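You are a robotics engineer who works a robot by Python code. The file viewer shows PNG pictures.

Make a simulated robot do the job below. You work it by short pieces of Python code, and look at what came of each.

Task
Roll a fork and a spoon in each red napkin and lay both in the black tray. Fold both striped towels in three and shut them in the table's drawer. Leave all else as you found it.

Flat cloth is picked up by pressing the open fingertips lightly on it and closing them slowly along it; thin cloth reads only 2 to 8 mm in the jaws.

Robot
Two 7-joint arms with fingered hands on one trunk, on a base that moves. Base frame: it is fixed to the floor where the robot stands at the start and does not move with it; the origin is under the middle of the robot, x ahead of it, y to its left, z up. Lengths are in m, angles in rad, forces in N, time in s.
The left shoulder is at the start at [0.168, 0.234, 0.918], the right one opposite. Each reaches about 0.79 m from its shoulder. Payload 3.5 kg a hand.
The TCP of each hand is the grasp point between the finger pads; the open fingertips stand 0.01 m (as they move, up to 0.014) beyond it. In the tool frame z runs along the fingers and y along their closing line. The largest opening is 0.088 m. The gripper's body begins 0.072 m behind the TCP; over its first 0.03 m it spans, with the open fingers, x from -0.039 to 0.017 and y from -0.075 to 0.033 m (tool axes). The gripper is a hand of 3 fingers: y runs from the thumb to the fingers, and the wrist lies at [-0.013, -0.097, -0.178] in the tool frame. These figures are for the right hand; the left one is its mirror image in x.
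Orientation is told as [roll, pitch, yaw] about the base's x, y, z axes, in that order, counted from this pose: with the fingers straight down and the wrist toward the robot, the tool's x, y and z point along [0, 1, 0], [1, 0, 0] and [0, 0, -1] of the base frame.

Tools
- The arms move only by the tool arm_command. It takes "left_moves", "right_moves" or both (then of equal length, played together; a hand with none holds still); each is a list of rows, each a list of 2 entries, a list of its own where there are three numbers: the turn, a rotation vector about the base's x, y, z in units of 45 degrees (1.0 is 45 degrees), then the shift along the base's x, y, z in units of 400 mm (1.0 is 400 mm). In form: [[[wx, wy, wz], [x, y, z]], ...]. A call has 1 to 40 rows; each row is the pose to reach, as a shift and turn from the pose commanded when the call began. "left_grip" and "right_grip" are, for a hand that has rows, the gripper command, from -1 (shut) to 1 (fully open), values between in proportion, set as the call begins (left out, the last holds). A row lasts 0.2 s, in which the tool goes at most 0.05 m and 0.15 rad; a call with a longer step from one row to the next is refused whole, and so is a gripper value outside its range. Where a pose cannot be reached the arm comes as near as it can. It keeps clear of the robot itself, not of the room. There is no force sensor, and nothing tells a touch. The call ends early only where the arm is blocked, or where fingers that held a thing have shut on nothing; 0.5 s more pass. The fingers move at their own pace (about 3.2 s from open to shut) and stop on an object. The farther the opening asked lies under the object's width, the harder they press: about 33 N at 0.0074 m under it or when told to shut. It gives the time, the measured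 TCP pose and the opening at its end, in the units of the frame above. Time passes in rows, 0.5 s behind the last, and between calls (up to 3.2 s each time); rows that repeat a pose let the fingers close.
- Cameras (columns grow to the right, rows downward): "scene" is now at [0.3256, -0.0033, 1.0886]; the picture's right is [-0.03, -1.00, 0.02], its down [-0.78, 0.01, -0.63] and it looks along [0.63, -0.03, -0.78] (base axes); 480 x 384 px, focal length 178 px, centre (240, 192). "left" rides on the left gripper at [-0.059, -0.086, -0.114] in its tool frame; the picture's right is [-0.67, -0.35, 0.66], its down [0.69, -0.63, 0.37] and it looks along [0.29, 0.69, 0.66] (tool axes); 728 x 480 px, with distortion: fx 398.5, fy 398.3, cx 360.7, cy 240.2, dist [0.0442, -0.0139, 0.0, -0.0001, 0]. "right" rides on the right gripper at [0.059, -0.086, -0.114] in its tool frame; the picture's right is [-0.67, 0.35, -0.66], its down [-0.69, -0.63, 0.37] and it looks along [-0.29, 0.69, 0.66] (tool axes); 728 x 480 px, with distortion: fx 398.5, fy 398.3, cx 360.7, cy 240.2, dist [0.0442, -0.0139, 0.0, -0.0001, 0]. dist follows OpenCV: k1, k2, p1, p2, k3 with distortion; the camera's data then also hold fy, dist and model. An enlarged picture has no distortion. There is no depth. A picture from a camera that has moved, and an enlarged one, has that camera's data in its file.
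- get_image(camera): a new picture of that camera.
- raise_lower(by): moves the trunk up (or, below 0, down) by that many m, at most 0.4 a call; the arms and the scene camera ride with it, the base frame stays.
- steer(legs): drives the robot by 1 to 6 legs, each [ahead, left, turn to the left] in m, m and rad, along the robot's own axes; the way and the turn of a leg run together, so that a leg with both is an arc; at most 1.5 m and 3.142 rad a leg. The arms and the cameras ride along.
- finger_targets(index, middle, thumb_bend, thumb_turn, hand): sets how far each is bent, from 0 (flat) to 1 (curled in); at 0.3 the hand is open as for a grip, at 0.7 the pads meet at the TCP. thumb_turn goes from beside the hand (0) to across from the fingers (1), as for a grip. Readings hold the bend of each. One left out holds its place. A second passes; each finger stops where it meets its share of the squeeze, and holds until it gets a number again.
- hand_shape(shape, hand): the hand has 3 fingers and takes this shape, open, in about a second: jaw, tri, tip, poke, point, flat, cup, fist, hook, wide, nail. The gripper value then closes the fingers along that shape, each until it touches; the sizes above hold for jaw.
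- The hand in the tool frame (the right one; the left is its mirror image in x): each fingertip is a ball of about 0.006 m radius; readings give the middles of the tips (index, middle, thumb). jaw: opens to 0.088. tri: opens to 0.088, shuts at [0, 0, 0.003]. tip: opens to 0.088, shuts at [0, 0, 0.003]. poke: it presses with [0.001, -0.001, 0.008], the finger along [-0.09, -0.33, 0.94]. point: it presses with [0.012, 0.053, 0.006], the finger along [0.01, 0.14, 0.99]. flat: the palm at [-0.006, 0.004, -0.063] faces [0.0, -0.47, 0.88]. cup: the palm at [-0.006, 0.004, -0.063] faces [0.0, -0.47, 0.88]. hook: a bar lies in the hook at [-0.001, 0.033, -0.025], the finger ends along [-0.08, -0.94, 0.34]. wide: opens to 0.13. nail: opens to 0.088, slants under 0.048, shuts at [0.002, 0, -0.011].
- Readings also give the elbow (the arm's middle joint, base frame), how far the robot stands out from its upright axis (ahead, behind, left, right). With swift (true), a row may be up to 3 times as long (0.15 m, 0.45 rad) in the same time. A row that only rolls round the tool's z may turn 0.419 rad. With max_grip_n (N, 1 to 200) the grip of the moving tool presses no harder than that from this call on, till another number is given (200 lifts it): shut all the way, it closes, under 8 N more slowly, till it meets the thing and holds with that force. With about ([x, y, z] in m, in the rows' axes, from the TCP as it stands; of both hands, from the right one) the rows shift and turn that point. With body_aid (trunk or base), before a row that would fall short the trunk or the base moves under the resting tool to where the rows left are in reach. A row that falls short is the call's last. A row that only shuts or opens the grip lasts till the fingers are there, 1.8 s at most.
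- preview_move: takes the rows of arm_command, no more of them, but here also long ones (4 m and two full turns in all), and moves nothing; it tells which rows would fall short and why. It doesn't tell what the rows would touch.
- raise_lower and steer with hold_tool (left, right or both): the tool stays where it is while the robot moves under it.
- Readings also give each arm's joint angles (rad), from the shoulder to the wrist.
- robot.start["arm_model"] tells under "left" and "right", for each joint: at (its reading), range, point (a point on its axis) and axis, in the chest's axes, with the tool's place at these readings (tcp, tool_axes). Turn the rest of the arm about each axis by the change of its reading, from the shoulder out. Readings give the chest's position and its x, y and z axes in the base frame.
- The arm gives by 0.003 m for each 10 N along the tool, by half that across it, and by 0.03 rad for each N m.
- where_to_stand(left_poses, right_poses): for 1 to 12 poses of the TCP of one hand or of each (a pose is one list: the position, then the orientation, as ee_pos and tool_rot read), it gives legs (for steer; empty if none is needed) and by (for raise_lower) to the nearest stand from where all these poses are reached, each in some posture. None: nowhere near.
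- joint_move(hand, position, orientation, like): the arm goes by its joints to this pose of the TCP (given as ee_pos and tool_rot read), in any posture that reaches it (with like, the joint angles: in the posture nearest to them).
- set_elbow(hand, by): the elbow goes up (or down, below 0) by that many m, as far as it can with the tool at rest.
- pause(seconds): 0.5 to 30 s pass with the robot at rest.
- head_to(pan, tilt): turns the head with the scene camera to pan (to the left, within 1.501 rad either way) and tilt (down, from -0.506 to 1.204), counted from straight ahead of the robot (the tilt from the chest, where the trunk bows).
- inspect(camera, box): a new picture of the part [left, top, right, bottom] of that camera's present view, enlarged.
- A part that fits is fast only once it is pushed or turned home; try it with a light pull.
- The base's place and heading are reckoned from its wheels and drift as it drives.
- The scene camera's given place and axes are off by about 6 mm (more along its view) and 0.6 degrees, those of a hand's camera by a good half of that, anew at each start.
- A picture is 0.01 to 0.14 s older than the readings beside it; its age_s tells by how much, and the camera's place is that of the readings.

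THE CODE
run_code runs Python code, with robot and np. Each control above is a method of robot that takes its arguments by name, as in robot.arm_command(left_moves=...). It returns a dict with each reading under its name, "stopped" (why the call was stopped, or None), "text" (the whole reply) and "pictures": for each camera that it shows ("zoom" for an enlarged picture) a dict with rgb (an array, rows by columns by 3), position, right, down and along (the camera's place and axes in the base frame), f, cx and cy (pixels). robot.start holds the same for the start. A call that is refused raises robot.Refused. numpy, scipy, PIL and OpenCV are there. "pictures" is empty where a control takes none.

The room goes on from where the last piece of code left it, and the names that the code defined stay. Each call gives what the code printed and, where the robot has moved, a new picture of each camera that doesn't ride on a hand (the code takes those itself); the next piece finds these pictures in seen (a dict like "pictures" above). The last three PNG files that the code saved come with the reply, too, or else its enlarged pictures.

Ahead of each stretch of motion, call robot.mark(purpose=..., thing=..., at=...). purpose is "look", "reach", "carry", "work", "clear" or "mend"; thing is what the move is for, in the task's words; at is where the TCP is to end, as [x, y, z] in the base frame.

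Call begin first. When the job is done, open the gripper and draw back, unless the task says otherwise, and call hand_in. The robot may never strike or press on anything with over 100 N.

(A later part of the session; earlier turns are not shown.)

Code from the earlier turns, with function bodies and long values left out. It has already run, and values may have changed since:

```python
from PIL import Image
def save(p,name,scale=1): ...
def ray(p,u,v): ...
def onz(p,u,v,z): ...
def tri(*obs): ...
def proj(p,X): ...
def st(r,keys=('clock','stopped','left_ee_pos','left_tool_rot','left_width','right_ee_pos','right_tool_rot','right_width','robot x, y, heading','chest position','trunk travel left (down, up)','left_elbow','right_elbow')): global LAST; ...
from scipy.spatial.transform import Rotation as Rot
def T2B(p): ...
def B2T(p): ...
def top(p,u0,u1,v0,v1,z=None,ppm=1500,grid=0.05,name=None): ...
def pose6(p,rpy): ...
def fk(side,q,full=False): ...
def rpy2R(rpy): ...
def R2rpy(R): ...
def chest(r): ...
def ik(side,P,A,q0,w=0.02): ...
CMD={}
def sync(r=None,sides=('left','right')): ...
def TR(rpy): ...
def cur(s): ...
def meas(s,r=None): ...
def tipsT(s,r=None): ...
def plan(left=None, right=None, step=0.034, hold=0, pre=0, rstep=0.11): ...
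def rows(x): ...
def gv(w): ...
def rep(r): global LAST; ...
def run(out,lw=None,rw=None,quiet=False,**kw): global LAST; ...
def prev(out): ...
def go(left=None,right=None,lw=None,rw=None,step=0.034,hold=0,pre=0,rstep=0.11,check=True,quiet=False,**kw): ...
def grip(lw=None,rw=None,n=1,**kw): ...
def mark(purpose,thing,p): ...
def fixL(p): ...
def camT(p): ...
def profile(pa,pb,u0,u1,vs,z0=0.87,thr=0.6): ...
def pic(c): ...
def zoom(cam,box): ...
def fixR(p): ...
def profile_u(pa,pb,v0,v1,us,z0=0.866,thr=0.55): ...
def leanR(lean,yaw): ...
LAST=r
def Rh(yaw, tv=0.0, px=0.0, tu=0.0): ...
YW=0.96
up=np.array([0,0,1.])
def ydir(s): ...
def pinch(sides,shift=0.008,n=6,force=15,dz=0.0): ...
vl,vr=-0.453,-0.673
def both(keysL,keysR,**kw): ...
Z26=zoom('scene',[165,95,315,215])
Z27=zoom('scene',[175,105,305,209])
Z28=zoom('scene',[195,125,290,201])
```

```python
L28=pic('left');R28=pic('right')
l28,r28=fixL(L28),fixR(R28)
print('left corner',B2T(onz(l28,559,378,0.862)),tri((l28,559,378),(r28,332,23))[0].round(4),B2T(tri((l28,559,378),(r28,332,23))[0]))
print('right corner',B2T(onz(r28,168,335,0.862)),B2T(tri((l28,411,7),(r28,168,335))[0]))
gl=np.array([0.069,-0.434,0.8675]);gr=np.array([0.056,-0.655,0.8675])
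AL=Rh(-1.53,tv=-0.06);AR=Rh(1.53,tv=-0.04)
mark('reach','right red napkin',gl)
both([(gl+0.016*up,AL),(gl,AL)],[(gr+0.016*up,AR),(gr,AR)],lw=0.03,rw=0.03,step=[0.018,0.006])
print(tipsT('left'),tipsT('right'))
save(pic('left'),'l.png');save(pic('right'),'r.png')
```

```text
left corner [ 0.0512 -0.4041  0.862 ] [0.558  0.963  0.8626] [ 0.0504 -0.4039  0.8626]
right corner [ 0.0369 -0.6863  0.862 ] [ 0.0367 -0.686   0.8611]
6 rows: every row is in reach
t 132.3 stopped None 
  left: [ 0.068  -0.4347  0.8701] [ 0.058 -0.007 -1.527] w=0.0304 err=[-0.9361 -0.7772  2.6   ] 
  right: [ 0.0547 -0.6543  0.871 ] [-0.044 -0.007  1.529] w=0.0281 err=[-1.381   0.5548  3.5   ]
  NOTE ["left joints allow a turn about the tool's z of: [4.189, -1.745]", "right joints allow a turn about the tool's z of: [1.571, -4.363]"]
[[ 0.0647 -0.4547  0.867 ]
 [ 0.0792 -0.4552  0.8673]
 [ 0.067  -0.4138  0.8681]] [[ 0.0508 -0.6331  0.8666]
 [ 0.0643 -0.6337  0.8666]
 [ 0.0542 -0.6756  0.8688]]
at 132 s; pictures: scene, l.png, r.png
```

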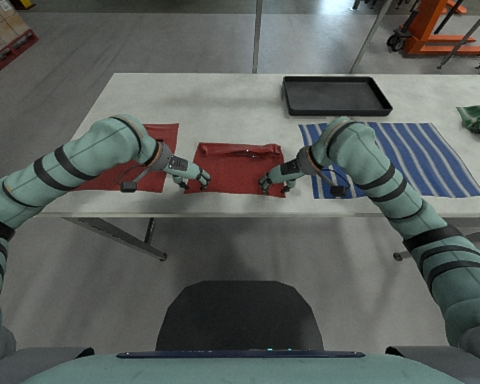

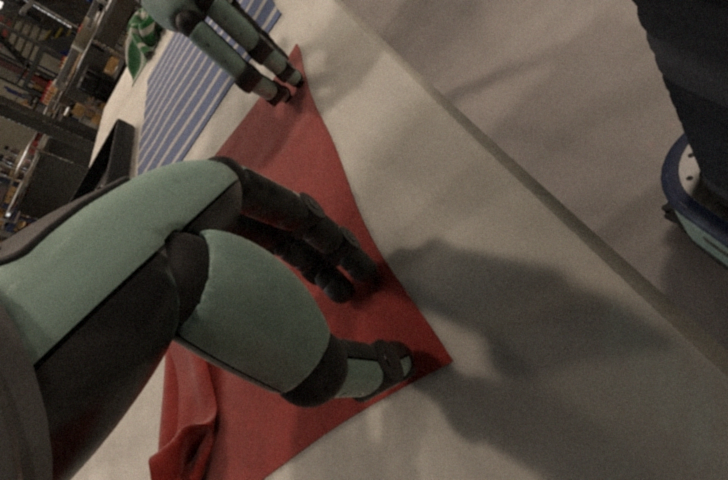

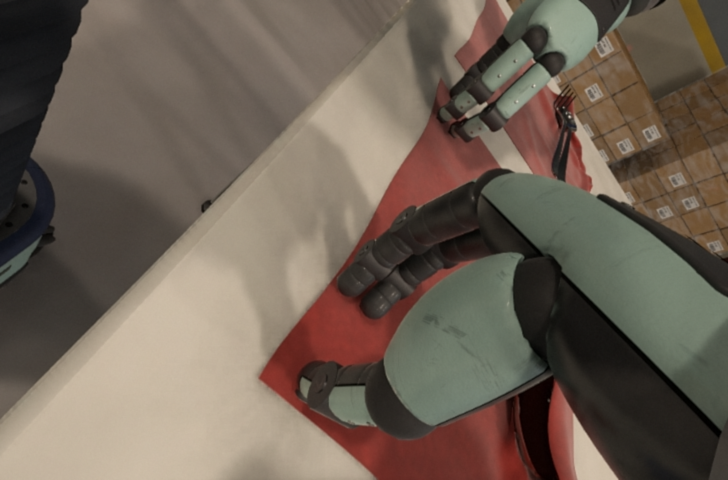

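```python
def level(s):
    # rotation about the tool's x that brings the thumb as low as the lowest finger
    t=tipsT(s);d=t[2,2]-t[:2,2].min();w=np.linalg.norm(t[2,:2]-t[:2,:2].mean(0))
    return float(np.clip(-d/w,-0.06,0.06))
def pinch(sides,shift=0.008,n=6,force=15,dz=0.0,lev=True):
    out={}
    for s in sides:
        y=CMD[s][1][:,1].copy();y[2]=0;y/=np.linalg.norm(y)
        sh=shift[s] if isinstance(shift,dict) else shift
        t=np.minimum(np.arange(1,n+2)/(n-1),1)
        a=level(s)*0.8 if lev else 0
        out[s]=np.c_[np.outer(np.ones(n+1),np.cross([0,0,1],y)*a),np.outer(t,y*sh+[0,0,dz])]
    r=run(out,0 if 'left' in sides else None,0 if 'right' in sides else None,max_grip_n=force)
    for s in sides: print(s,r[s+'_fingertips'],r[s+'_bend'])
    return r
print(level('left'),level('right'))
mark('work','right red napkin',cur('left')[0])
pinch(['left','right'],shift=0.011)
pl,pr=cur('left')[0],cur('right')[0]
both([(pl+[0.012,0,0.035],Rh(-1.5,tv=0.05))],[(pr+[0.012,0,0.035],Rh(1.5,tv=0.05))],step=0.012)
save(pic('left'),'l.png');save(pic('right'),'r.png')
Z29=zoom('scene',[165,105,315,225]);save(Z29,'z.png',2)
```

```text
-0.027724692462343426 -0.05062449344106744
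t 134.2 stopped None 
  left: [ 0.0687 -0.4453  0.8715] [ 0.056 -0.024 -1.527] w=0.0 err=[-0.7421 -0.4103  4.    ] 
  right: [ 0.0555 -0.6441  0.8711] [-0.042 -0.037  1.529] w=0.0 err=[-0.9651 -0.2149  3.6   ]
  NOTE ["left joints allow a turn about the tool's z of: [4.189, -1.745]", "right joints allow a turn about the tool's z of: [1.571, -4.363]"]
left [[-0.0051, 0.0005, 0.0024], [0.0101, -0.0024, 0.0032], [0.001, -0.009, 0.0042]] [0.7, 0.72, 0.7, 1.0]
right [[0.0055, 0.0001, 0.0023], [-0.0101, -0.0017, 0.0027], [-0.0008, -0.008, 0.0022]] [0.71, 0.72, 0.68, 1.0]
4 rows: every row is in reach
t 136.1 stopped None 
  left: [ 0.0811 -0.445   0.9017] [-0.049 -0.002 -1.502] w=0.0 err=[-0.3629 -0.0873 -0.8   ] 
  right: [ 0.0675 -0.6434  0.9029] [0.052 0.002 1.499] w=0.0 err=[-0.9859  0.5081  0.4   ]
  NOTE ["left joints allow a turn about the tool's z of: [1.222, -1.92]", "right joints allow a turn about the tool's z of: [1.92, -1.222]"]
at 136 s; pictures: scene, l.png, r.png, z.png
```

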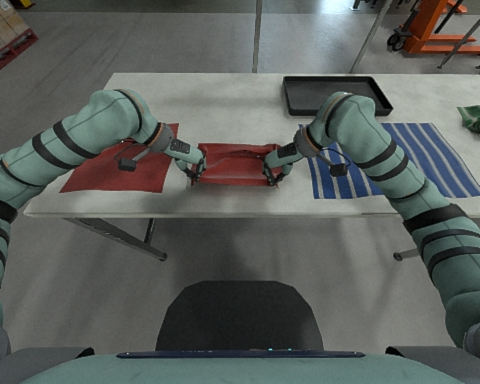

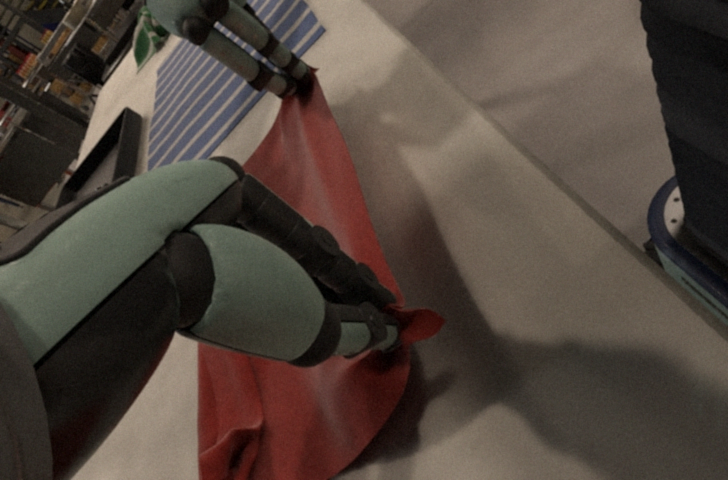

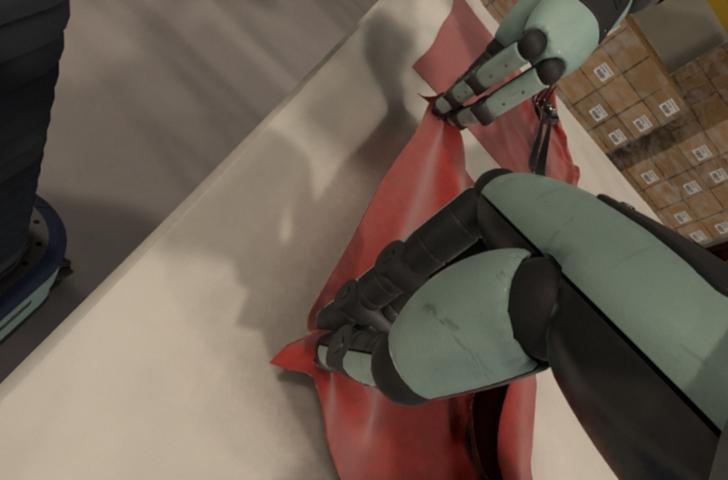

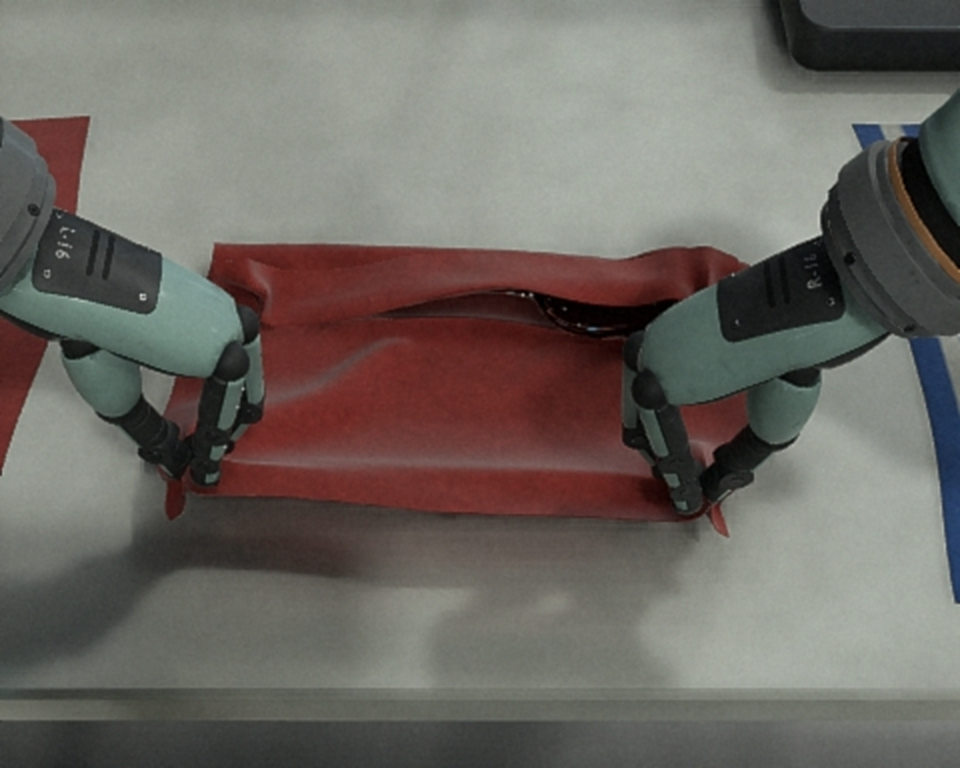

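```python
def arc_keys(side,hu,v0,v1,rad,end,tvs,yaws):
    sg=-1 if side=='left' else 1
    ks=[]
    for a,tv,yw,f in zip((0.85,1.57,2.3),tvs,yaws,(0.25,0.5,0.75)):
        ks.append(([hu-rad*np.cos(a),v0+(v1-v0)*f,0.868+rad*np.sin(a)*0.92],Rh(sg*yw,tv=tv)))
    ks.append(([end[0],v1,end[1]],Rh(sg*yaws[3],tv=tvs[3])))
    return ks
mark('work','right red napkin',[0.287,-0.457,0.879])
for te,ye in((0.45,1.3),(0.35,1.2),(0.25,1.15),(0.15,1.1)):
    tvs=(0.15,te*0.6,te*0.9,te);yaws=(1.45,(1.45+ye)/2,ye,ye)
    out=plan(arc_keys('left',0.186,-0.445,-0.457,0.097,(0.287,0.879),tvs,yaws),arc_keys('right',0.172,-0.644,-0.657,0.097,(0.267,0.880),tvs,yaws),step=0.022)
    if prev(out):break
else: raise RuntimeError
print(te,ye);run(out)
save(pic('left'),'l.png');save(pic('right'),'r.png')
Z30=zoom('scene',[175,95,305,199]);save(Z30,'z.png',2)
```

```text
12 rows: left hand would fall short: row 10, 11, 12 (row 10: the arm is stretched; short by 0.006 m and 0.0 rad; the last pose is in reach with the trunk moved by -0.1 m; with body_aid the robot looks for a place from which the rows are in reach)
right hand would fall short: row 11, 12 (row 11: the arm is stretched; short by 0.008 m and 0.0 rad; the last pose is in reach with the trunk moved by -0.15 m; with body_aid the robot looks for a place from which the rows are in reach)
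12 rows: left hand would fall short: row 12 (row 12: the arm is stretched; short by 0.008 m and 0.0 rad; the last pose is in reach with the trunk moved by -0.1 m; with body_aid the robot looks for a place from which the rows are in reach)
12 rows: every row is in reach
0.25 1.15
t 139.8 stopped None 
  left: [ 0.2871 -0.457   0.8792] [-0.23   0.101 -1.166] w=0.0 err=[0.0647 0.0561 0.2   ] 
  right: [ 0.2666 -0.6564  0.8799] [0.227 0.101 1.163] w=0.0 err=[-0.4168  0.53   -0.1   ]
  NOTE ["left joints allow a turn about the tool's z of: [0.175, -2.269]", "right joints allow a turn about the tool's z of: [2.443, -0.349]"]
at 140 s; pictures: scene, l.png, r.png, z.png
```

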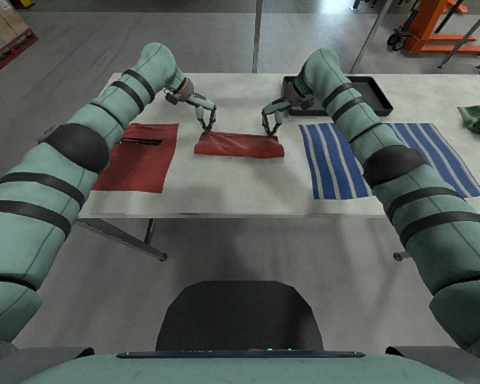

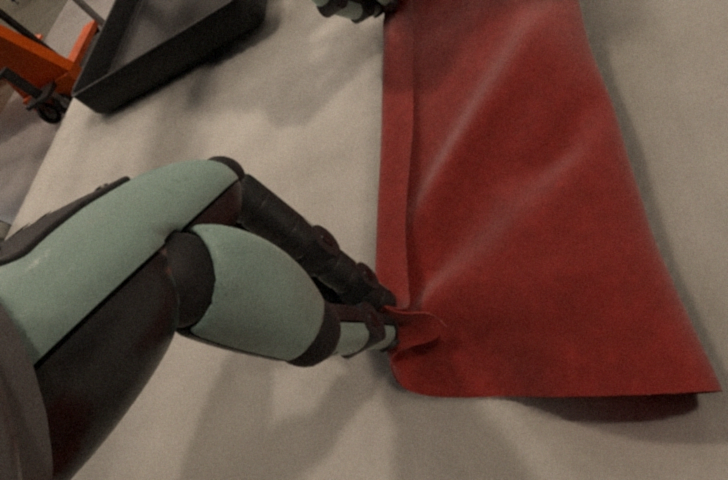

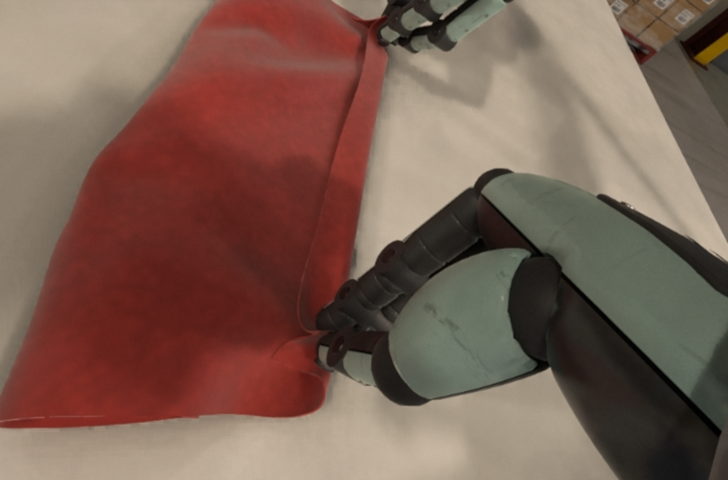

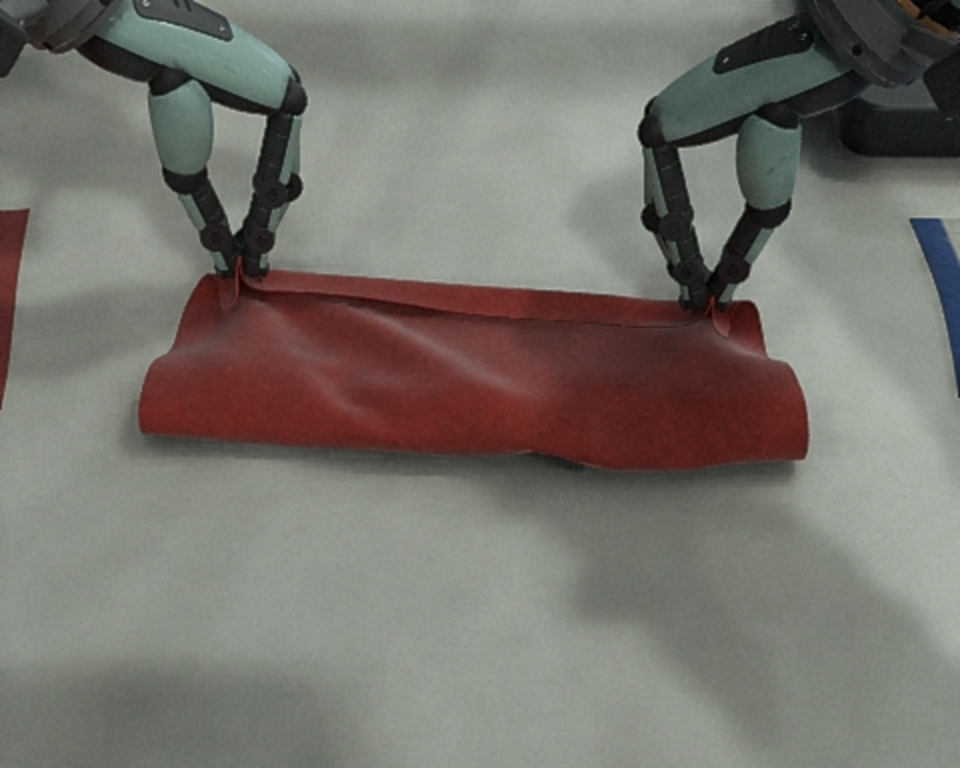

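```python
mark('work','right red napkin',[0.305,-0.457,0.878])
both([([0.305,-0.455,0.878],Rh(-1.1,tv=0.1))],[([0.275,-0.659,0.879],Rh(1.1,tv=0.15))],step=0.007)
mark('clear','right red napkin',[0.305,-0.457,0.91])
grip(lw=0.02,rw=0.02)
both([([0.306,-0.455,0.905],Rh(-1.0,tv=0.08)),([0.235,-0.485,0.935],Rh(-0.05,tu=-0.2))],[([0.277,-0.659,0.906],Rh(1.0,tv=0.1)),([0.215,-0.62,0.935],Rh(-0.05,tu=0.2))],step=[0.014,0.03])
L31=pic('left');R31=pic('right');save(L31,'l.png');save(R31,'r.png')
Z31=zoom('scene',[175,95,305,199]);save(Z31,'z.png',2)
```

```text
3 rows: every row is in reach
t 141.0 stopped None 
  left: [ 0.3045 -0.4548  0.8779] [-0.091  0.045 -1.103] w=0.0 err=[-0.4869  0.1039 -0.1   ] 
  right: [ 0.2747 -0.6585  0.8791] [0.134 0.065 1.107] w=0.0 err=[-0.3934  0.4988  0.1   ]
  NOTE ["left joints allow a turn about the tool's z of: [0.175, -2.269]", "right joints allow a turn about the tool's z of: [2.443, -0.349]"]
t 142.1 stopped None 
  left: [ 0.3044 -0.4547  0.8781] [-0.091  0.045 -1.103] w=0.0222 err=[-0.5869  0.2039  0.1   ] 
  right: [ 0.2747 -0.6586  0.8792] [0.134 0.066 1.107] w=0.0207 err=[-0.3934  0.3988  0.2   ]
  NOTE ["left joints allow a turn about the tool's z of: [0.175, -2.269]", "right joints allow a turn about the tool's z of: [2.443, -0.349]"]
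12 rows: every row is in reach
t 145.2 stopped None 
  left: [ 0.2342 -0.4844  0.9354] [-0.202 -0.016 -0.047] w=0.0222 err=[-0.8917  0.538   0.4   ] 
  right: [ 0.2142 -0.62    0.9358] [ 0.199  0.009 -0.049] w=0.0215 err=[-0.8146 -0.0588  0.8   ]
  NOTE ["left joints allow a turn about the tool's z of: [2.443, -1.745]", "right joints allow a turn about the tool's z of: [0.873, -2.793]"]
at 145 s; pictures: scene, l.png, r.png, z.png
```

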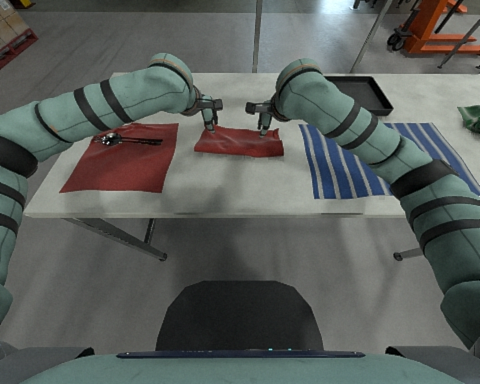

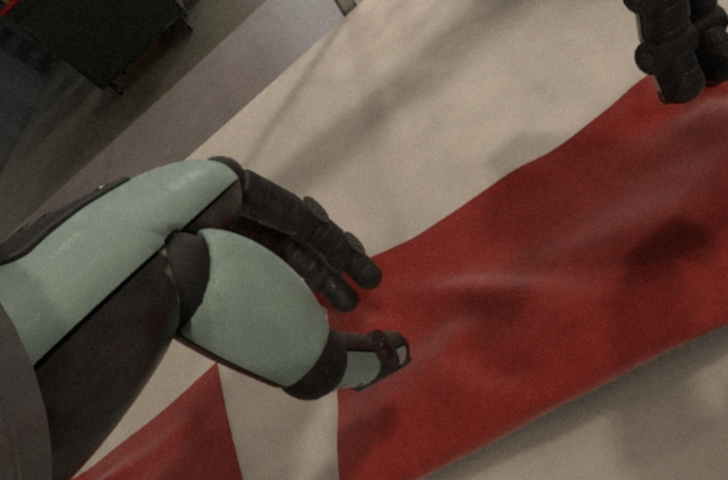

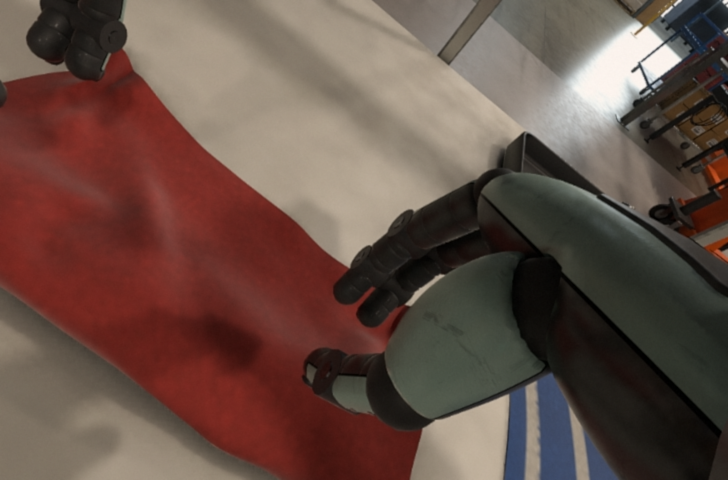

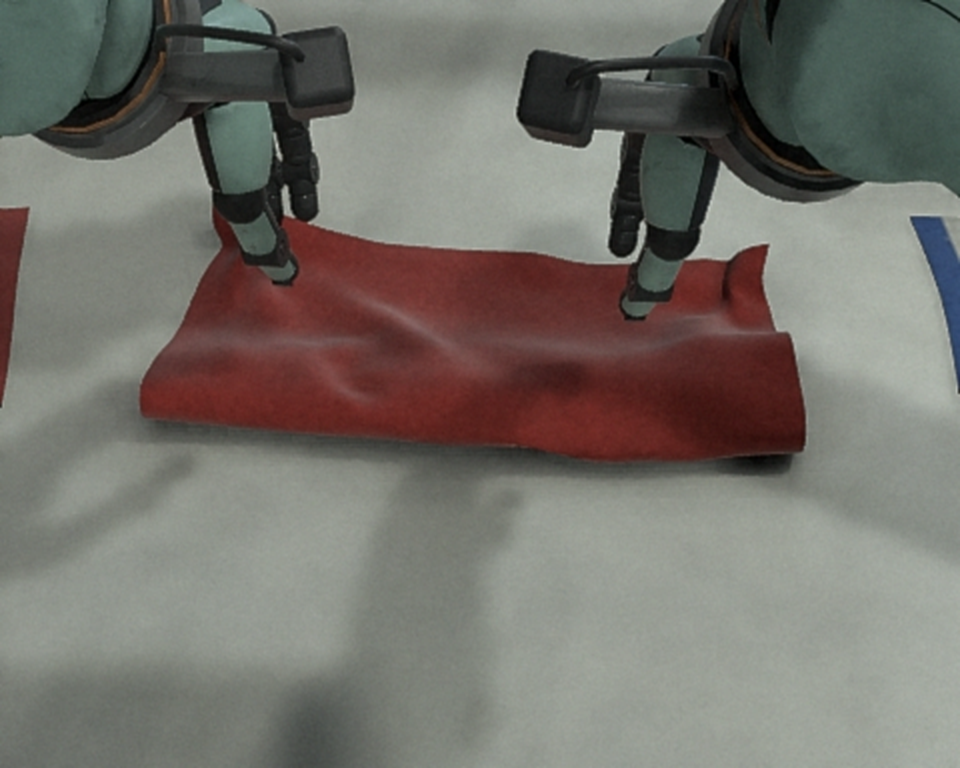

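```python
l31,r31=fixL(L31),fixR(R31)
ims=[top(p,0.14,0.35,-0.72,-0.39,ppm=2400,z=0.874,grid=0.02) for p in(Z31,l31,r31)]
Image.fromarray(np.vstack(ims)).save('a.png')
```

```text
at 145 s; pictures: a.png
```

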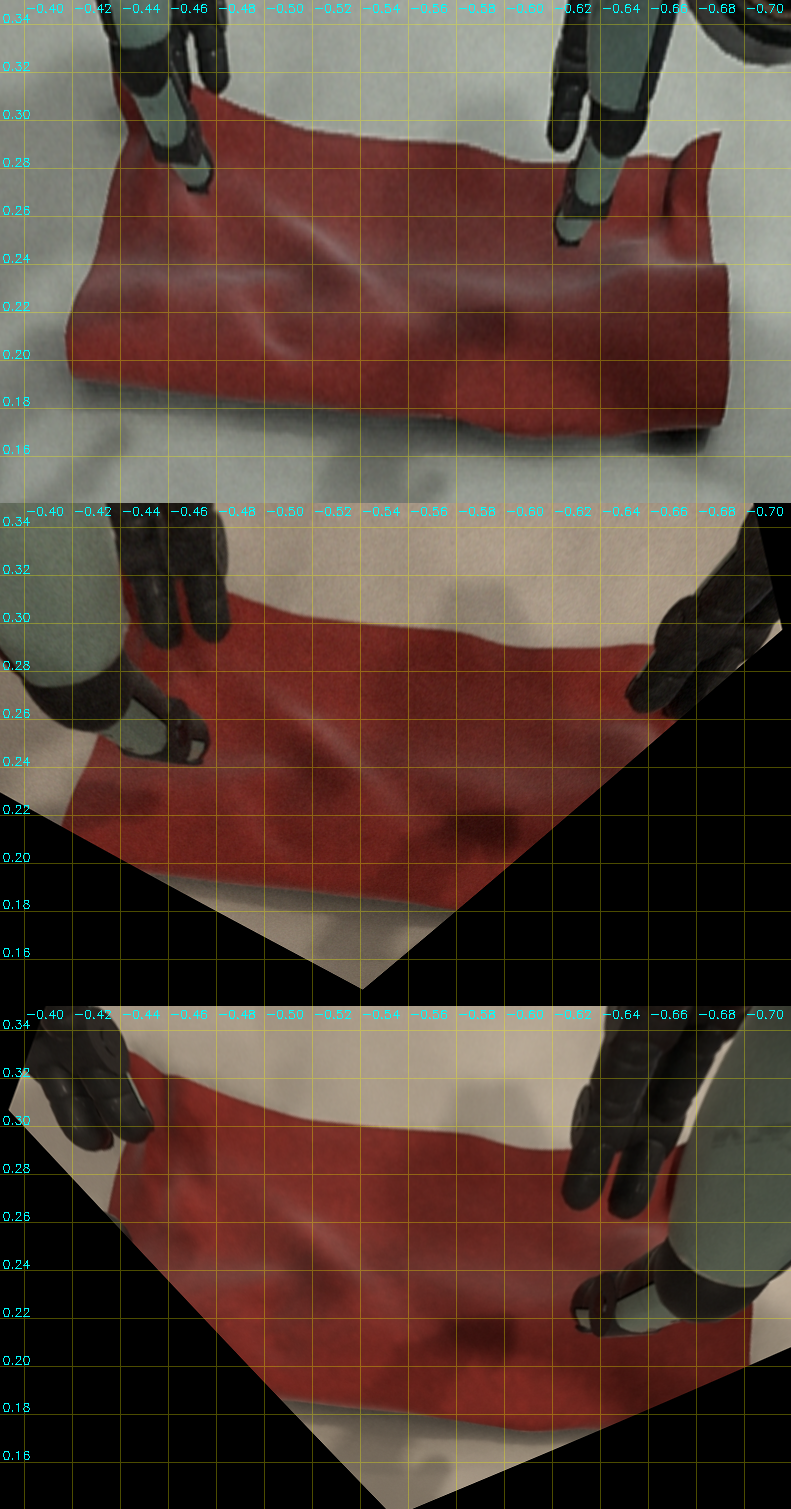

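```python
gl=np.array([0.218,-0.505,0.8745]);gr=np.array([0.203,-0.618,0.8765])
AL=Rot.from_euler('z',-0.1).as_matrix()@Rh(0,tu=-0.22);AR=Rot.from_euler('z',-0.1).as_matrix()@Rh(0,tu=0.22)
mark('reach','right napkin roll',gl)
both([(gl+0.035*up,AL),(gl,AL)],[(gr+0.035*up,AR),(gr,AR)],lw=0.076,rw=0.076,step=[0.005,0.011])
print(tipsT('left'),tipsT('right'))
Z32=zoom('scene',[175,95,305,199]);save(Z32,'z0.png',2)
r=grip(lw=0,rw=0,max_grip_n=15)
for s in('left','right'):print(s,r[s+'_fingertips'],r[s+'_bend'])
save(pic('left'),'l.png');
Z32=zoom('scene',[175,95,305,199]);save(Z32,'z.png',2)
```

```text
11 rows: every row is in reach
t 148.3 stopped None 
  left: [ 0.2182 -0.5046  0.874 ] [-0.22   0.004 -0.103] w=0.0757 err=[ 0.1011  0.4566 -0.5   ] 
  right: [ 0.2025 -0.6183  0.8765] [ 0.215 -0.003 -0.096] w=0.076 err=[-0.4644 -0.3686  0.    ]
  NOTE ["left joints allow a turn about the tool's z of: [2.443, -1.745]", "right joints allow a turn about the tool's z of: [0.698, -5.236]"]
[[ 0.2615 -0.5144  0.8717]
 [ 0.2631 -0.5001  0.8688]
 [ 0.1735 -0.5006  0.8716]] [[ 0.2475 -0.6175  0.8748]
 [ 0.2452 -0.6307  0.8712]
 [ 0.158  -0.6134  0.8732]]
t 152.0 stopped None 
  left: [ 0.2182 -0.5047  0.8766] [-0.22   0.    -0.103] w=0.0 err=[0.2011 0.3566 2.1   ] 
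  right: [ 0.2015 -0.618   0.878 ] [ 0.215 -0.002 -0.098] w=0.0031 err=[-1.4644 -0.1686  1.5   ]
  NOTE ["left joints allow a turn about the tool's z of: [2.443, -1.745]", "right joints allow a turn about the tool's z of: [0.698, -5.236]"]
left [[-0.0051, 0.0031, 0.0028], [0.0092, 0.0028, 0.0019], [0.0001, -0.0099, 0.0031]] [0.7, 0.71, 0.67, 1.0]
right [[0.0068, 0.0027, 0.004], [-0.0084, 0.0035, 0.0014], [0.0011, -0.0125, 0.0027]] [0.68, 0.72, 0.64, 1.0]
at 152 s; pictures: scene, z0.png, l.png, z.png
```

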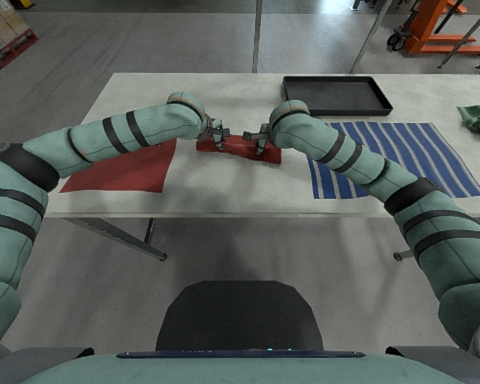

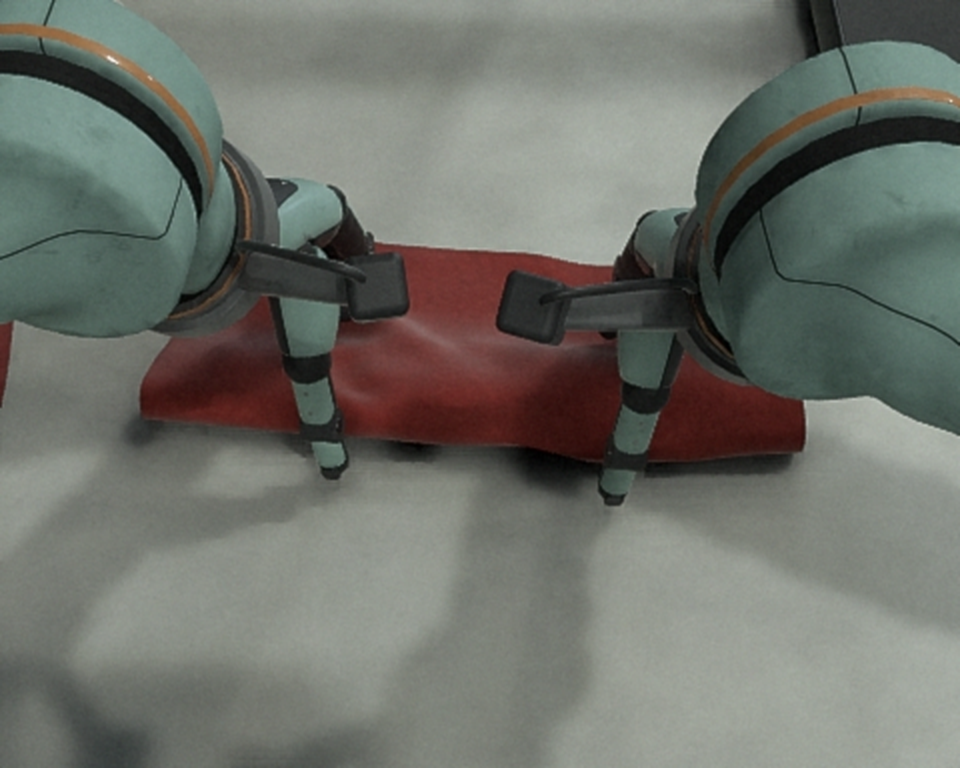

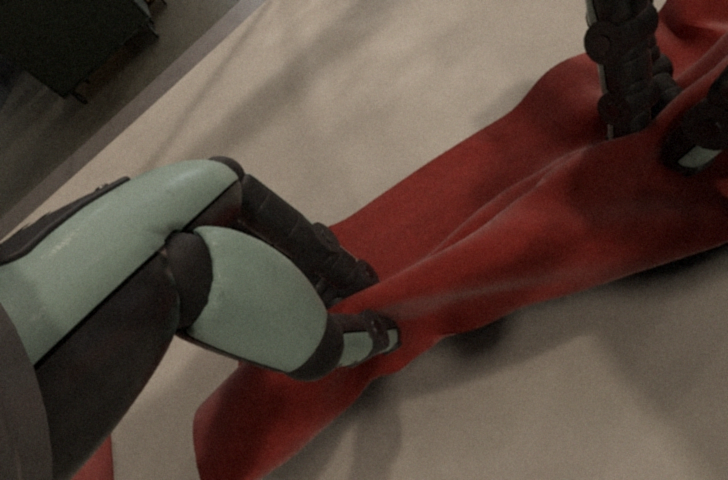

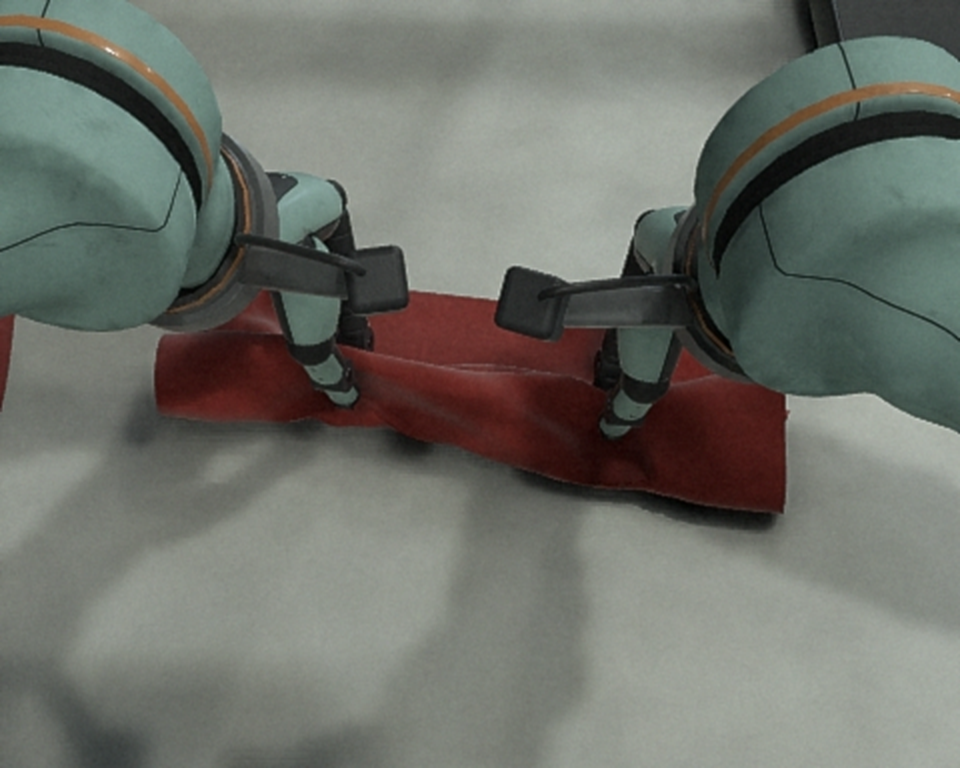

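```python
mark('carry','right napkin roll',[0.21,-0.505,0.91])
both([([0.208,-0.505,0.908],AL)],[([0.188,-0.618,0.91],AR)],step=0.008)
for s in('left','right'):print(s,LAST[s+'_fingertips'])
save(pic('left'),'l.png');save(pic('right'),'r.png')
Z33=zoom('scene',[175,95,305,199]);save(Z33,'z.png',2)
```

```text
5 rows: every row is in reach
t 154.0 stopped None 
  left: [ 0.2086 -0.5046  0.9074] [-0.22   0.003 -0.101] w=0.0 err=[ 0.535  0.504 -0.6  ] 
  right: [ 0.1875 -0.6175  0.9103] [ 0.223  0.    -0.098] w=0.0 err=[-0.5635  0.4526  0.3   ]
  NOTE ["left joints allow a turn about the tool's z of: [2.793, -1.745]", "right joints allow a turn about the tool's z of: [0.698, -2.967]"]
left [[-0.0053, -0.0004, 0.003], [0.009, 0.0019, 0.0029], [0.0006, -0.0107, 0.0026]]
right [[0.0025, 0.0019, 0.0029], [-0.0092, 0.0031, 0.0016], [-0.0021, -0.0077, 0.002]]
at 155 s; pictures: scene, l.png, r.png, z.png
```

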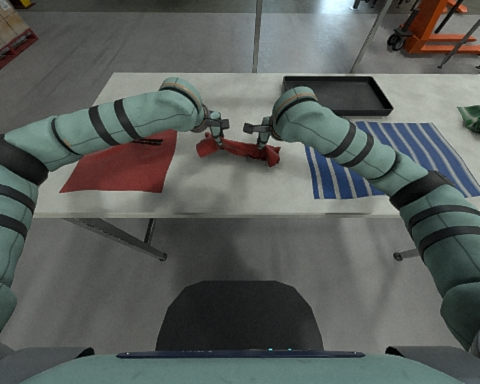

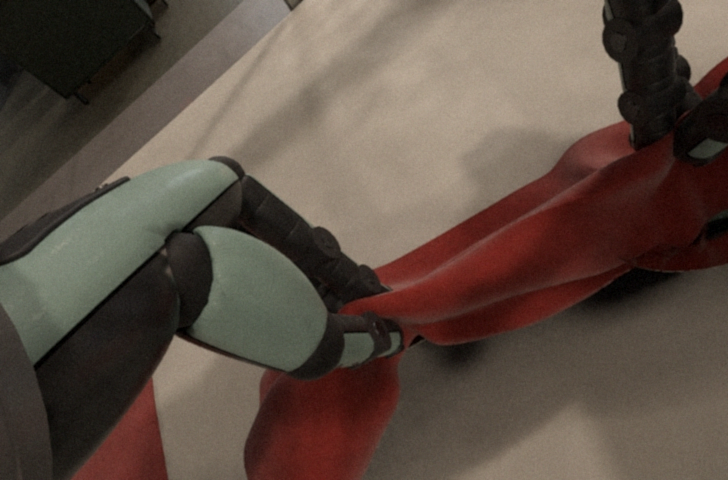

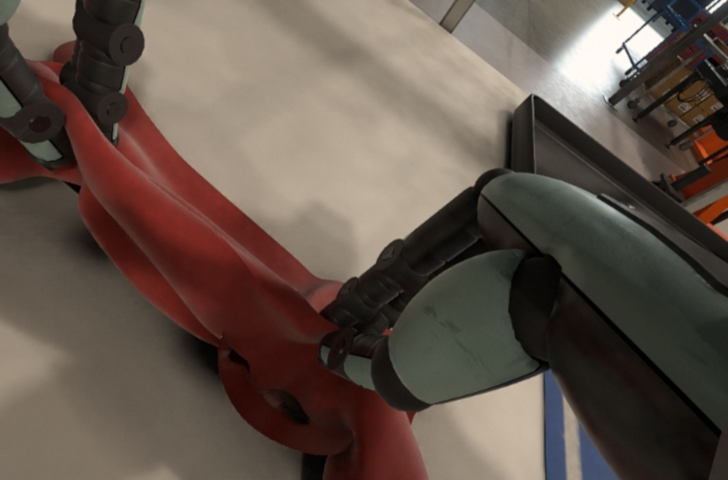

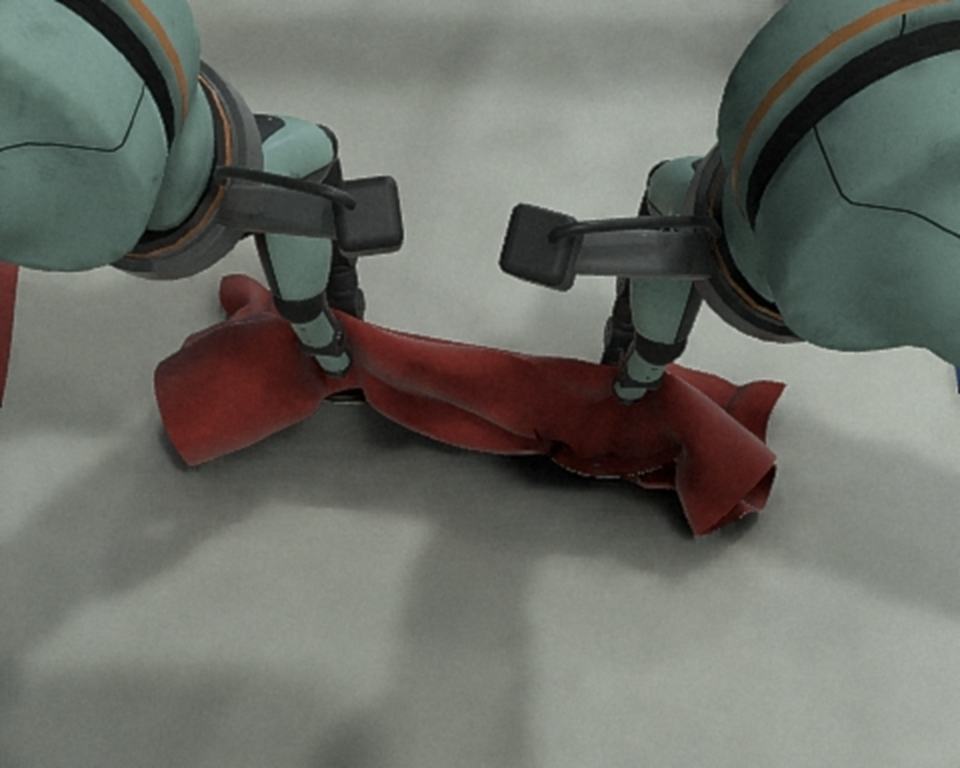

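```python
save(zoom('scene',[208,135,280,175]),'z.png',2.2)
save(zoom('right',[160,280,420,480]),'r.png',1.4)
save(zoom('left',[340,230,728,420]),'l.png',1.5)
```

```text
at 155 s; pictures: z.png, r.png, l.png
```

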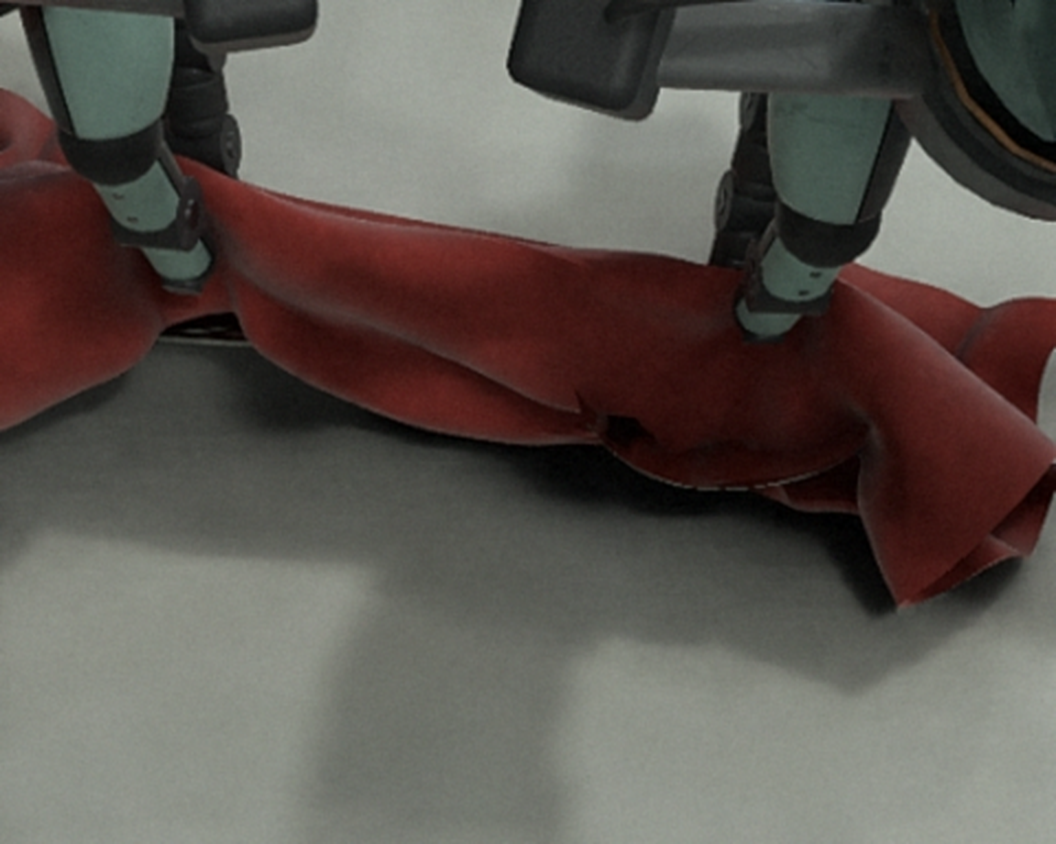

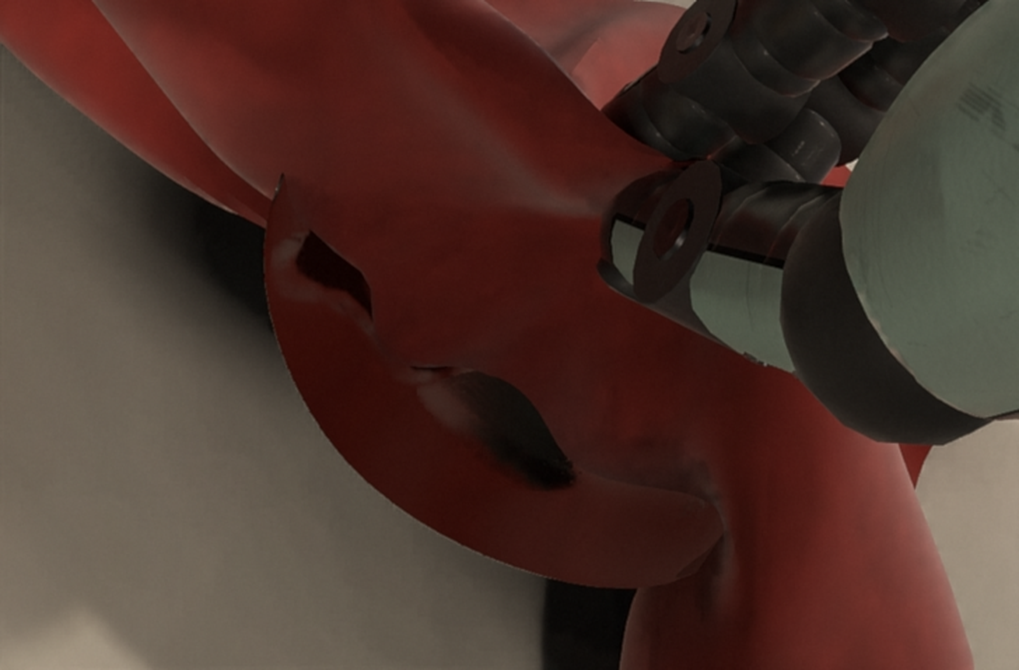

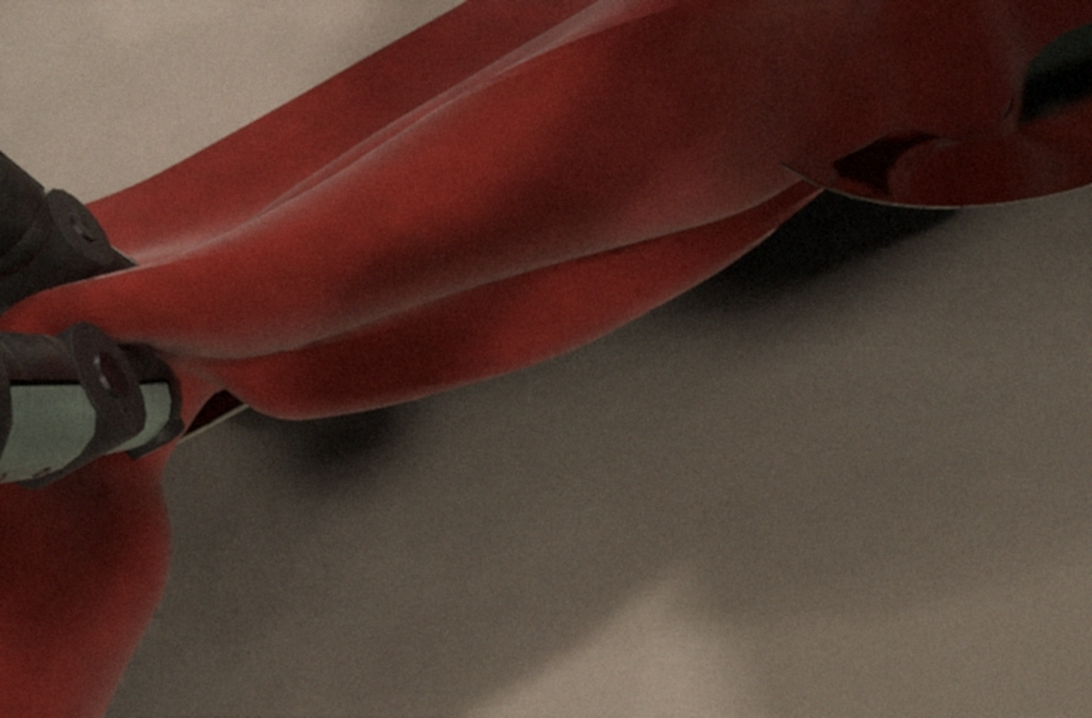

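```python
mark('mend','right napkin roll',[0.215,-0.505,0.882])
both([([0.216,-0.505,0.882],AL)],[([0.196,-0.618,0.888],AR)],step=0.008,quiet=True)
grip(lw=0.04,rw=0.04)
both([([0.216,-0.50,0.915],AL),([0.20,-0.47,0.945],Rh(-0.1,tu=-0.1))],[([0.196,-0.623,0.92],AR),([0.18,-0.66,0.945],Rh(-0.1,tu=0.1))],step=0.016)
L34=pic('left');R34=pic('right');save(L34,'l.png',1.3);save(R34,'r.png',1.3)
Z34=zoom('scene',[190,118,295,185]);save(Z34,'z.png',2.2)
```

```text
4 rows: every row is in reach
t 157.0 stopped None 
  left: [ 0.2157 -0.5045  0.8814] [-0.22   0.003 -0.101] w=0.0386 err=[-0.3121  0.4861 -0.6   ] 
  right: [ 0.1947 -0.6181  0.8884] [ 0.223  0.    -0.098] w=0.0394 err=[-1.3106 -0.2654  0.4   ]
  NOTE ["left joints allow a turn about the tool's z of: [2.443, -1.745]", "right joints allow a turn about the tool's z of: [0.698, -3.142]"]
6 rows: every row is in reach
t 159.5 stopped None 
  left: [ 0.2    -0.4701  0.9451] [-0.103 -0.007 -0.103] w=0.0386 err=[-0.0017 -0.1468  0.1   ] 
  right: [ 0.1794 -0.6595  0.9453] [ 0.1    0.007 -0.097] w=0.0398 err=[-0.6357  0.3931  0.3   ]
  NOTE ["left joints allow a turn about the tool's z of: [2.443, -1.745]", "right joints allow a turn about the tool's z of: [0.698, -2.618]"]
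at 160 s; pictures: scene, l.png, r.png, z.png
```

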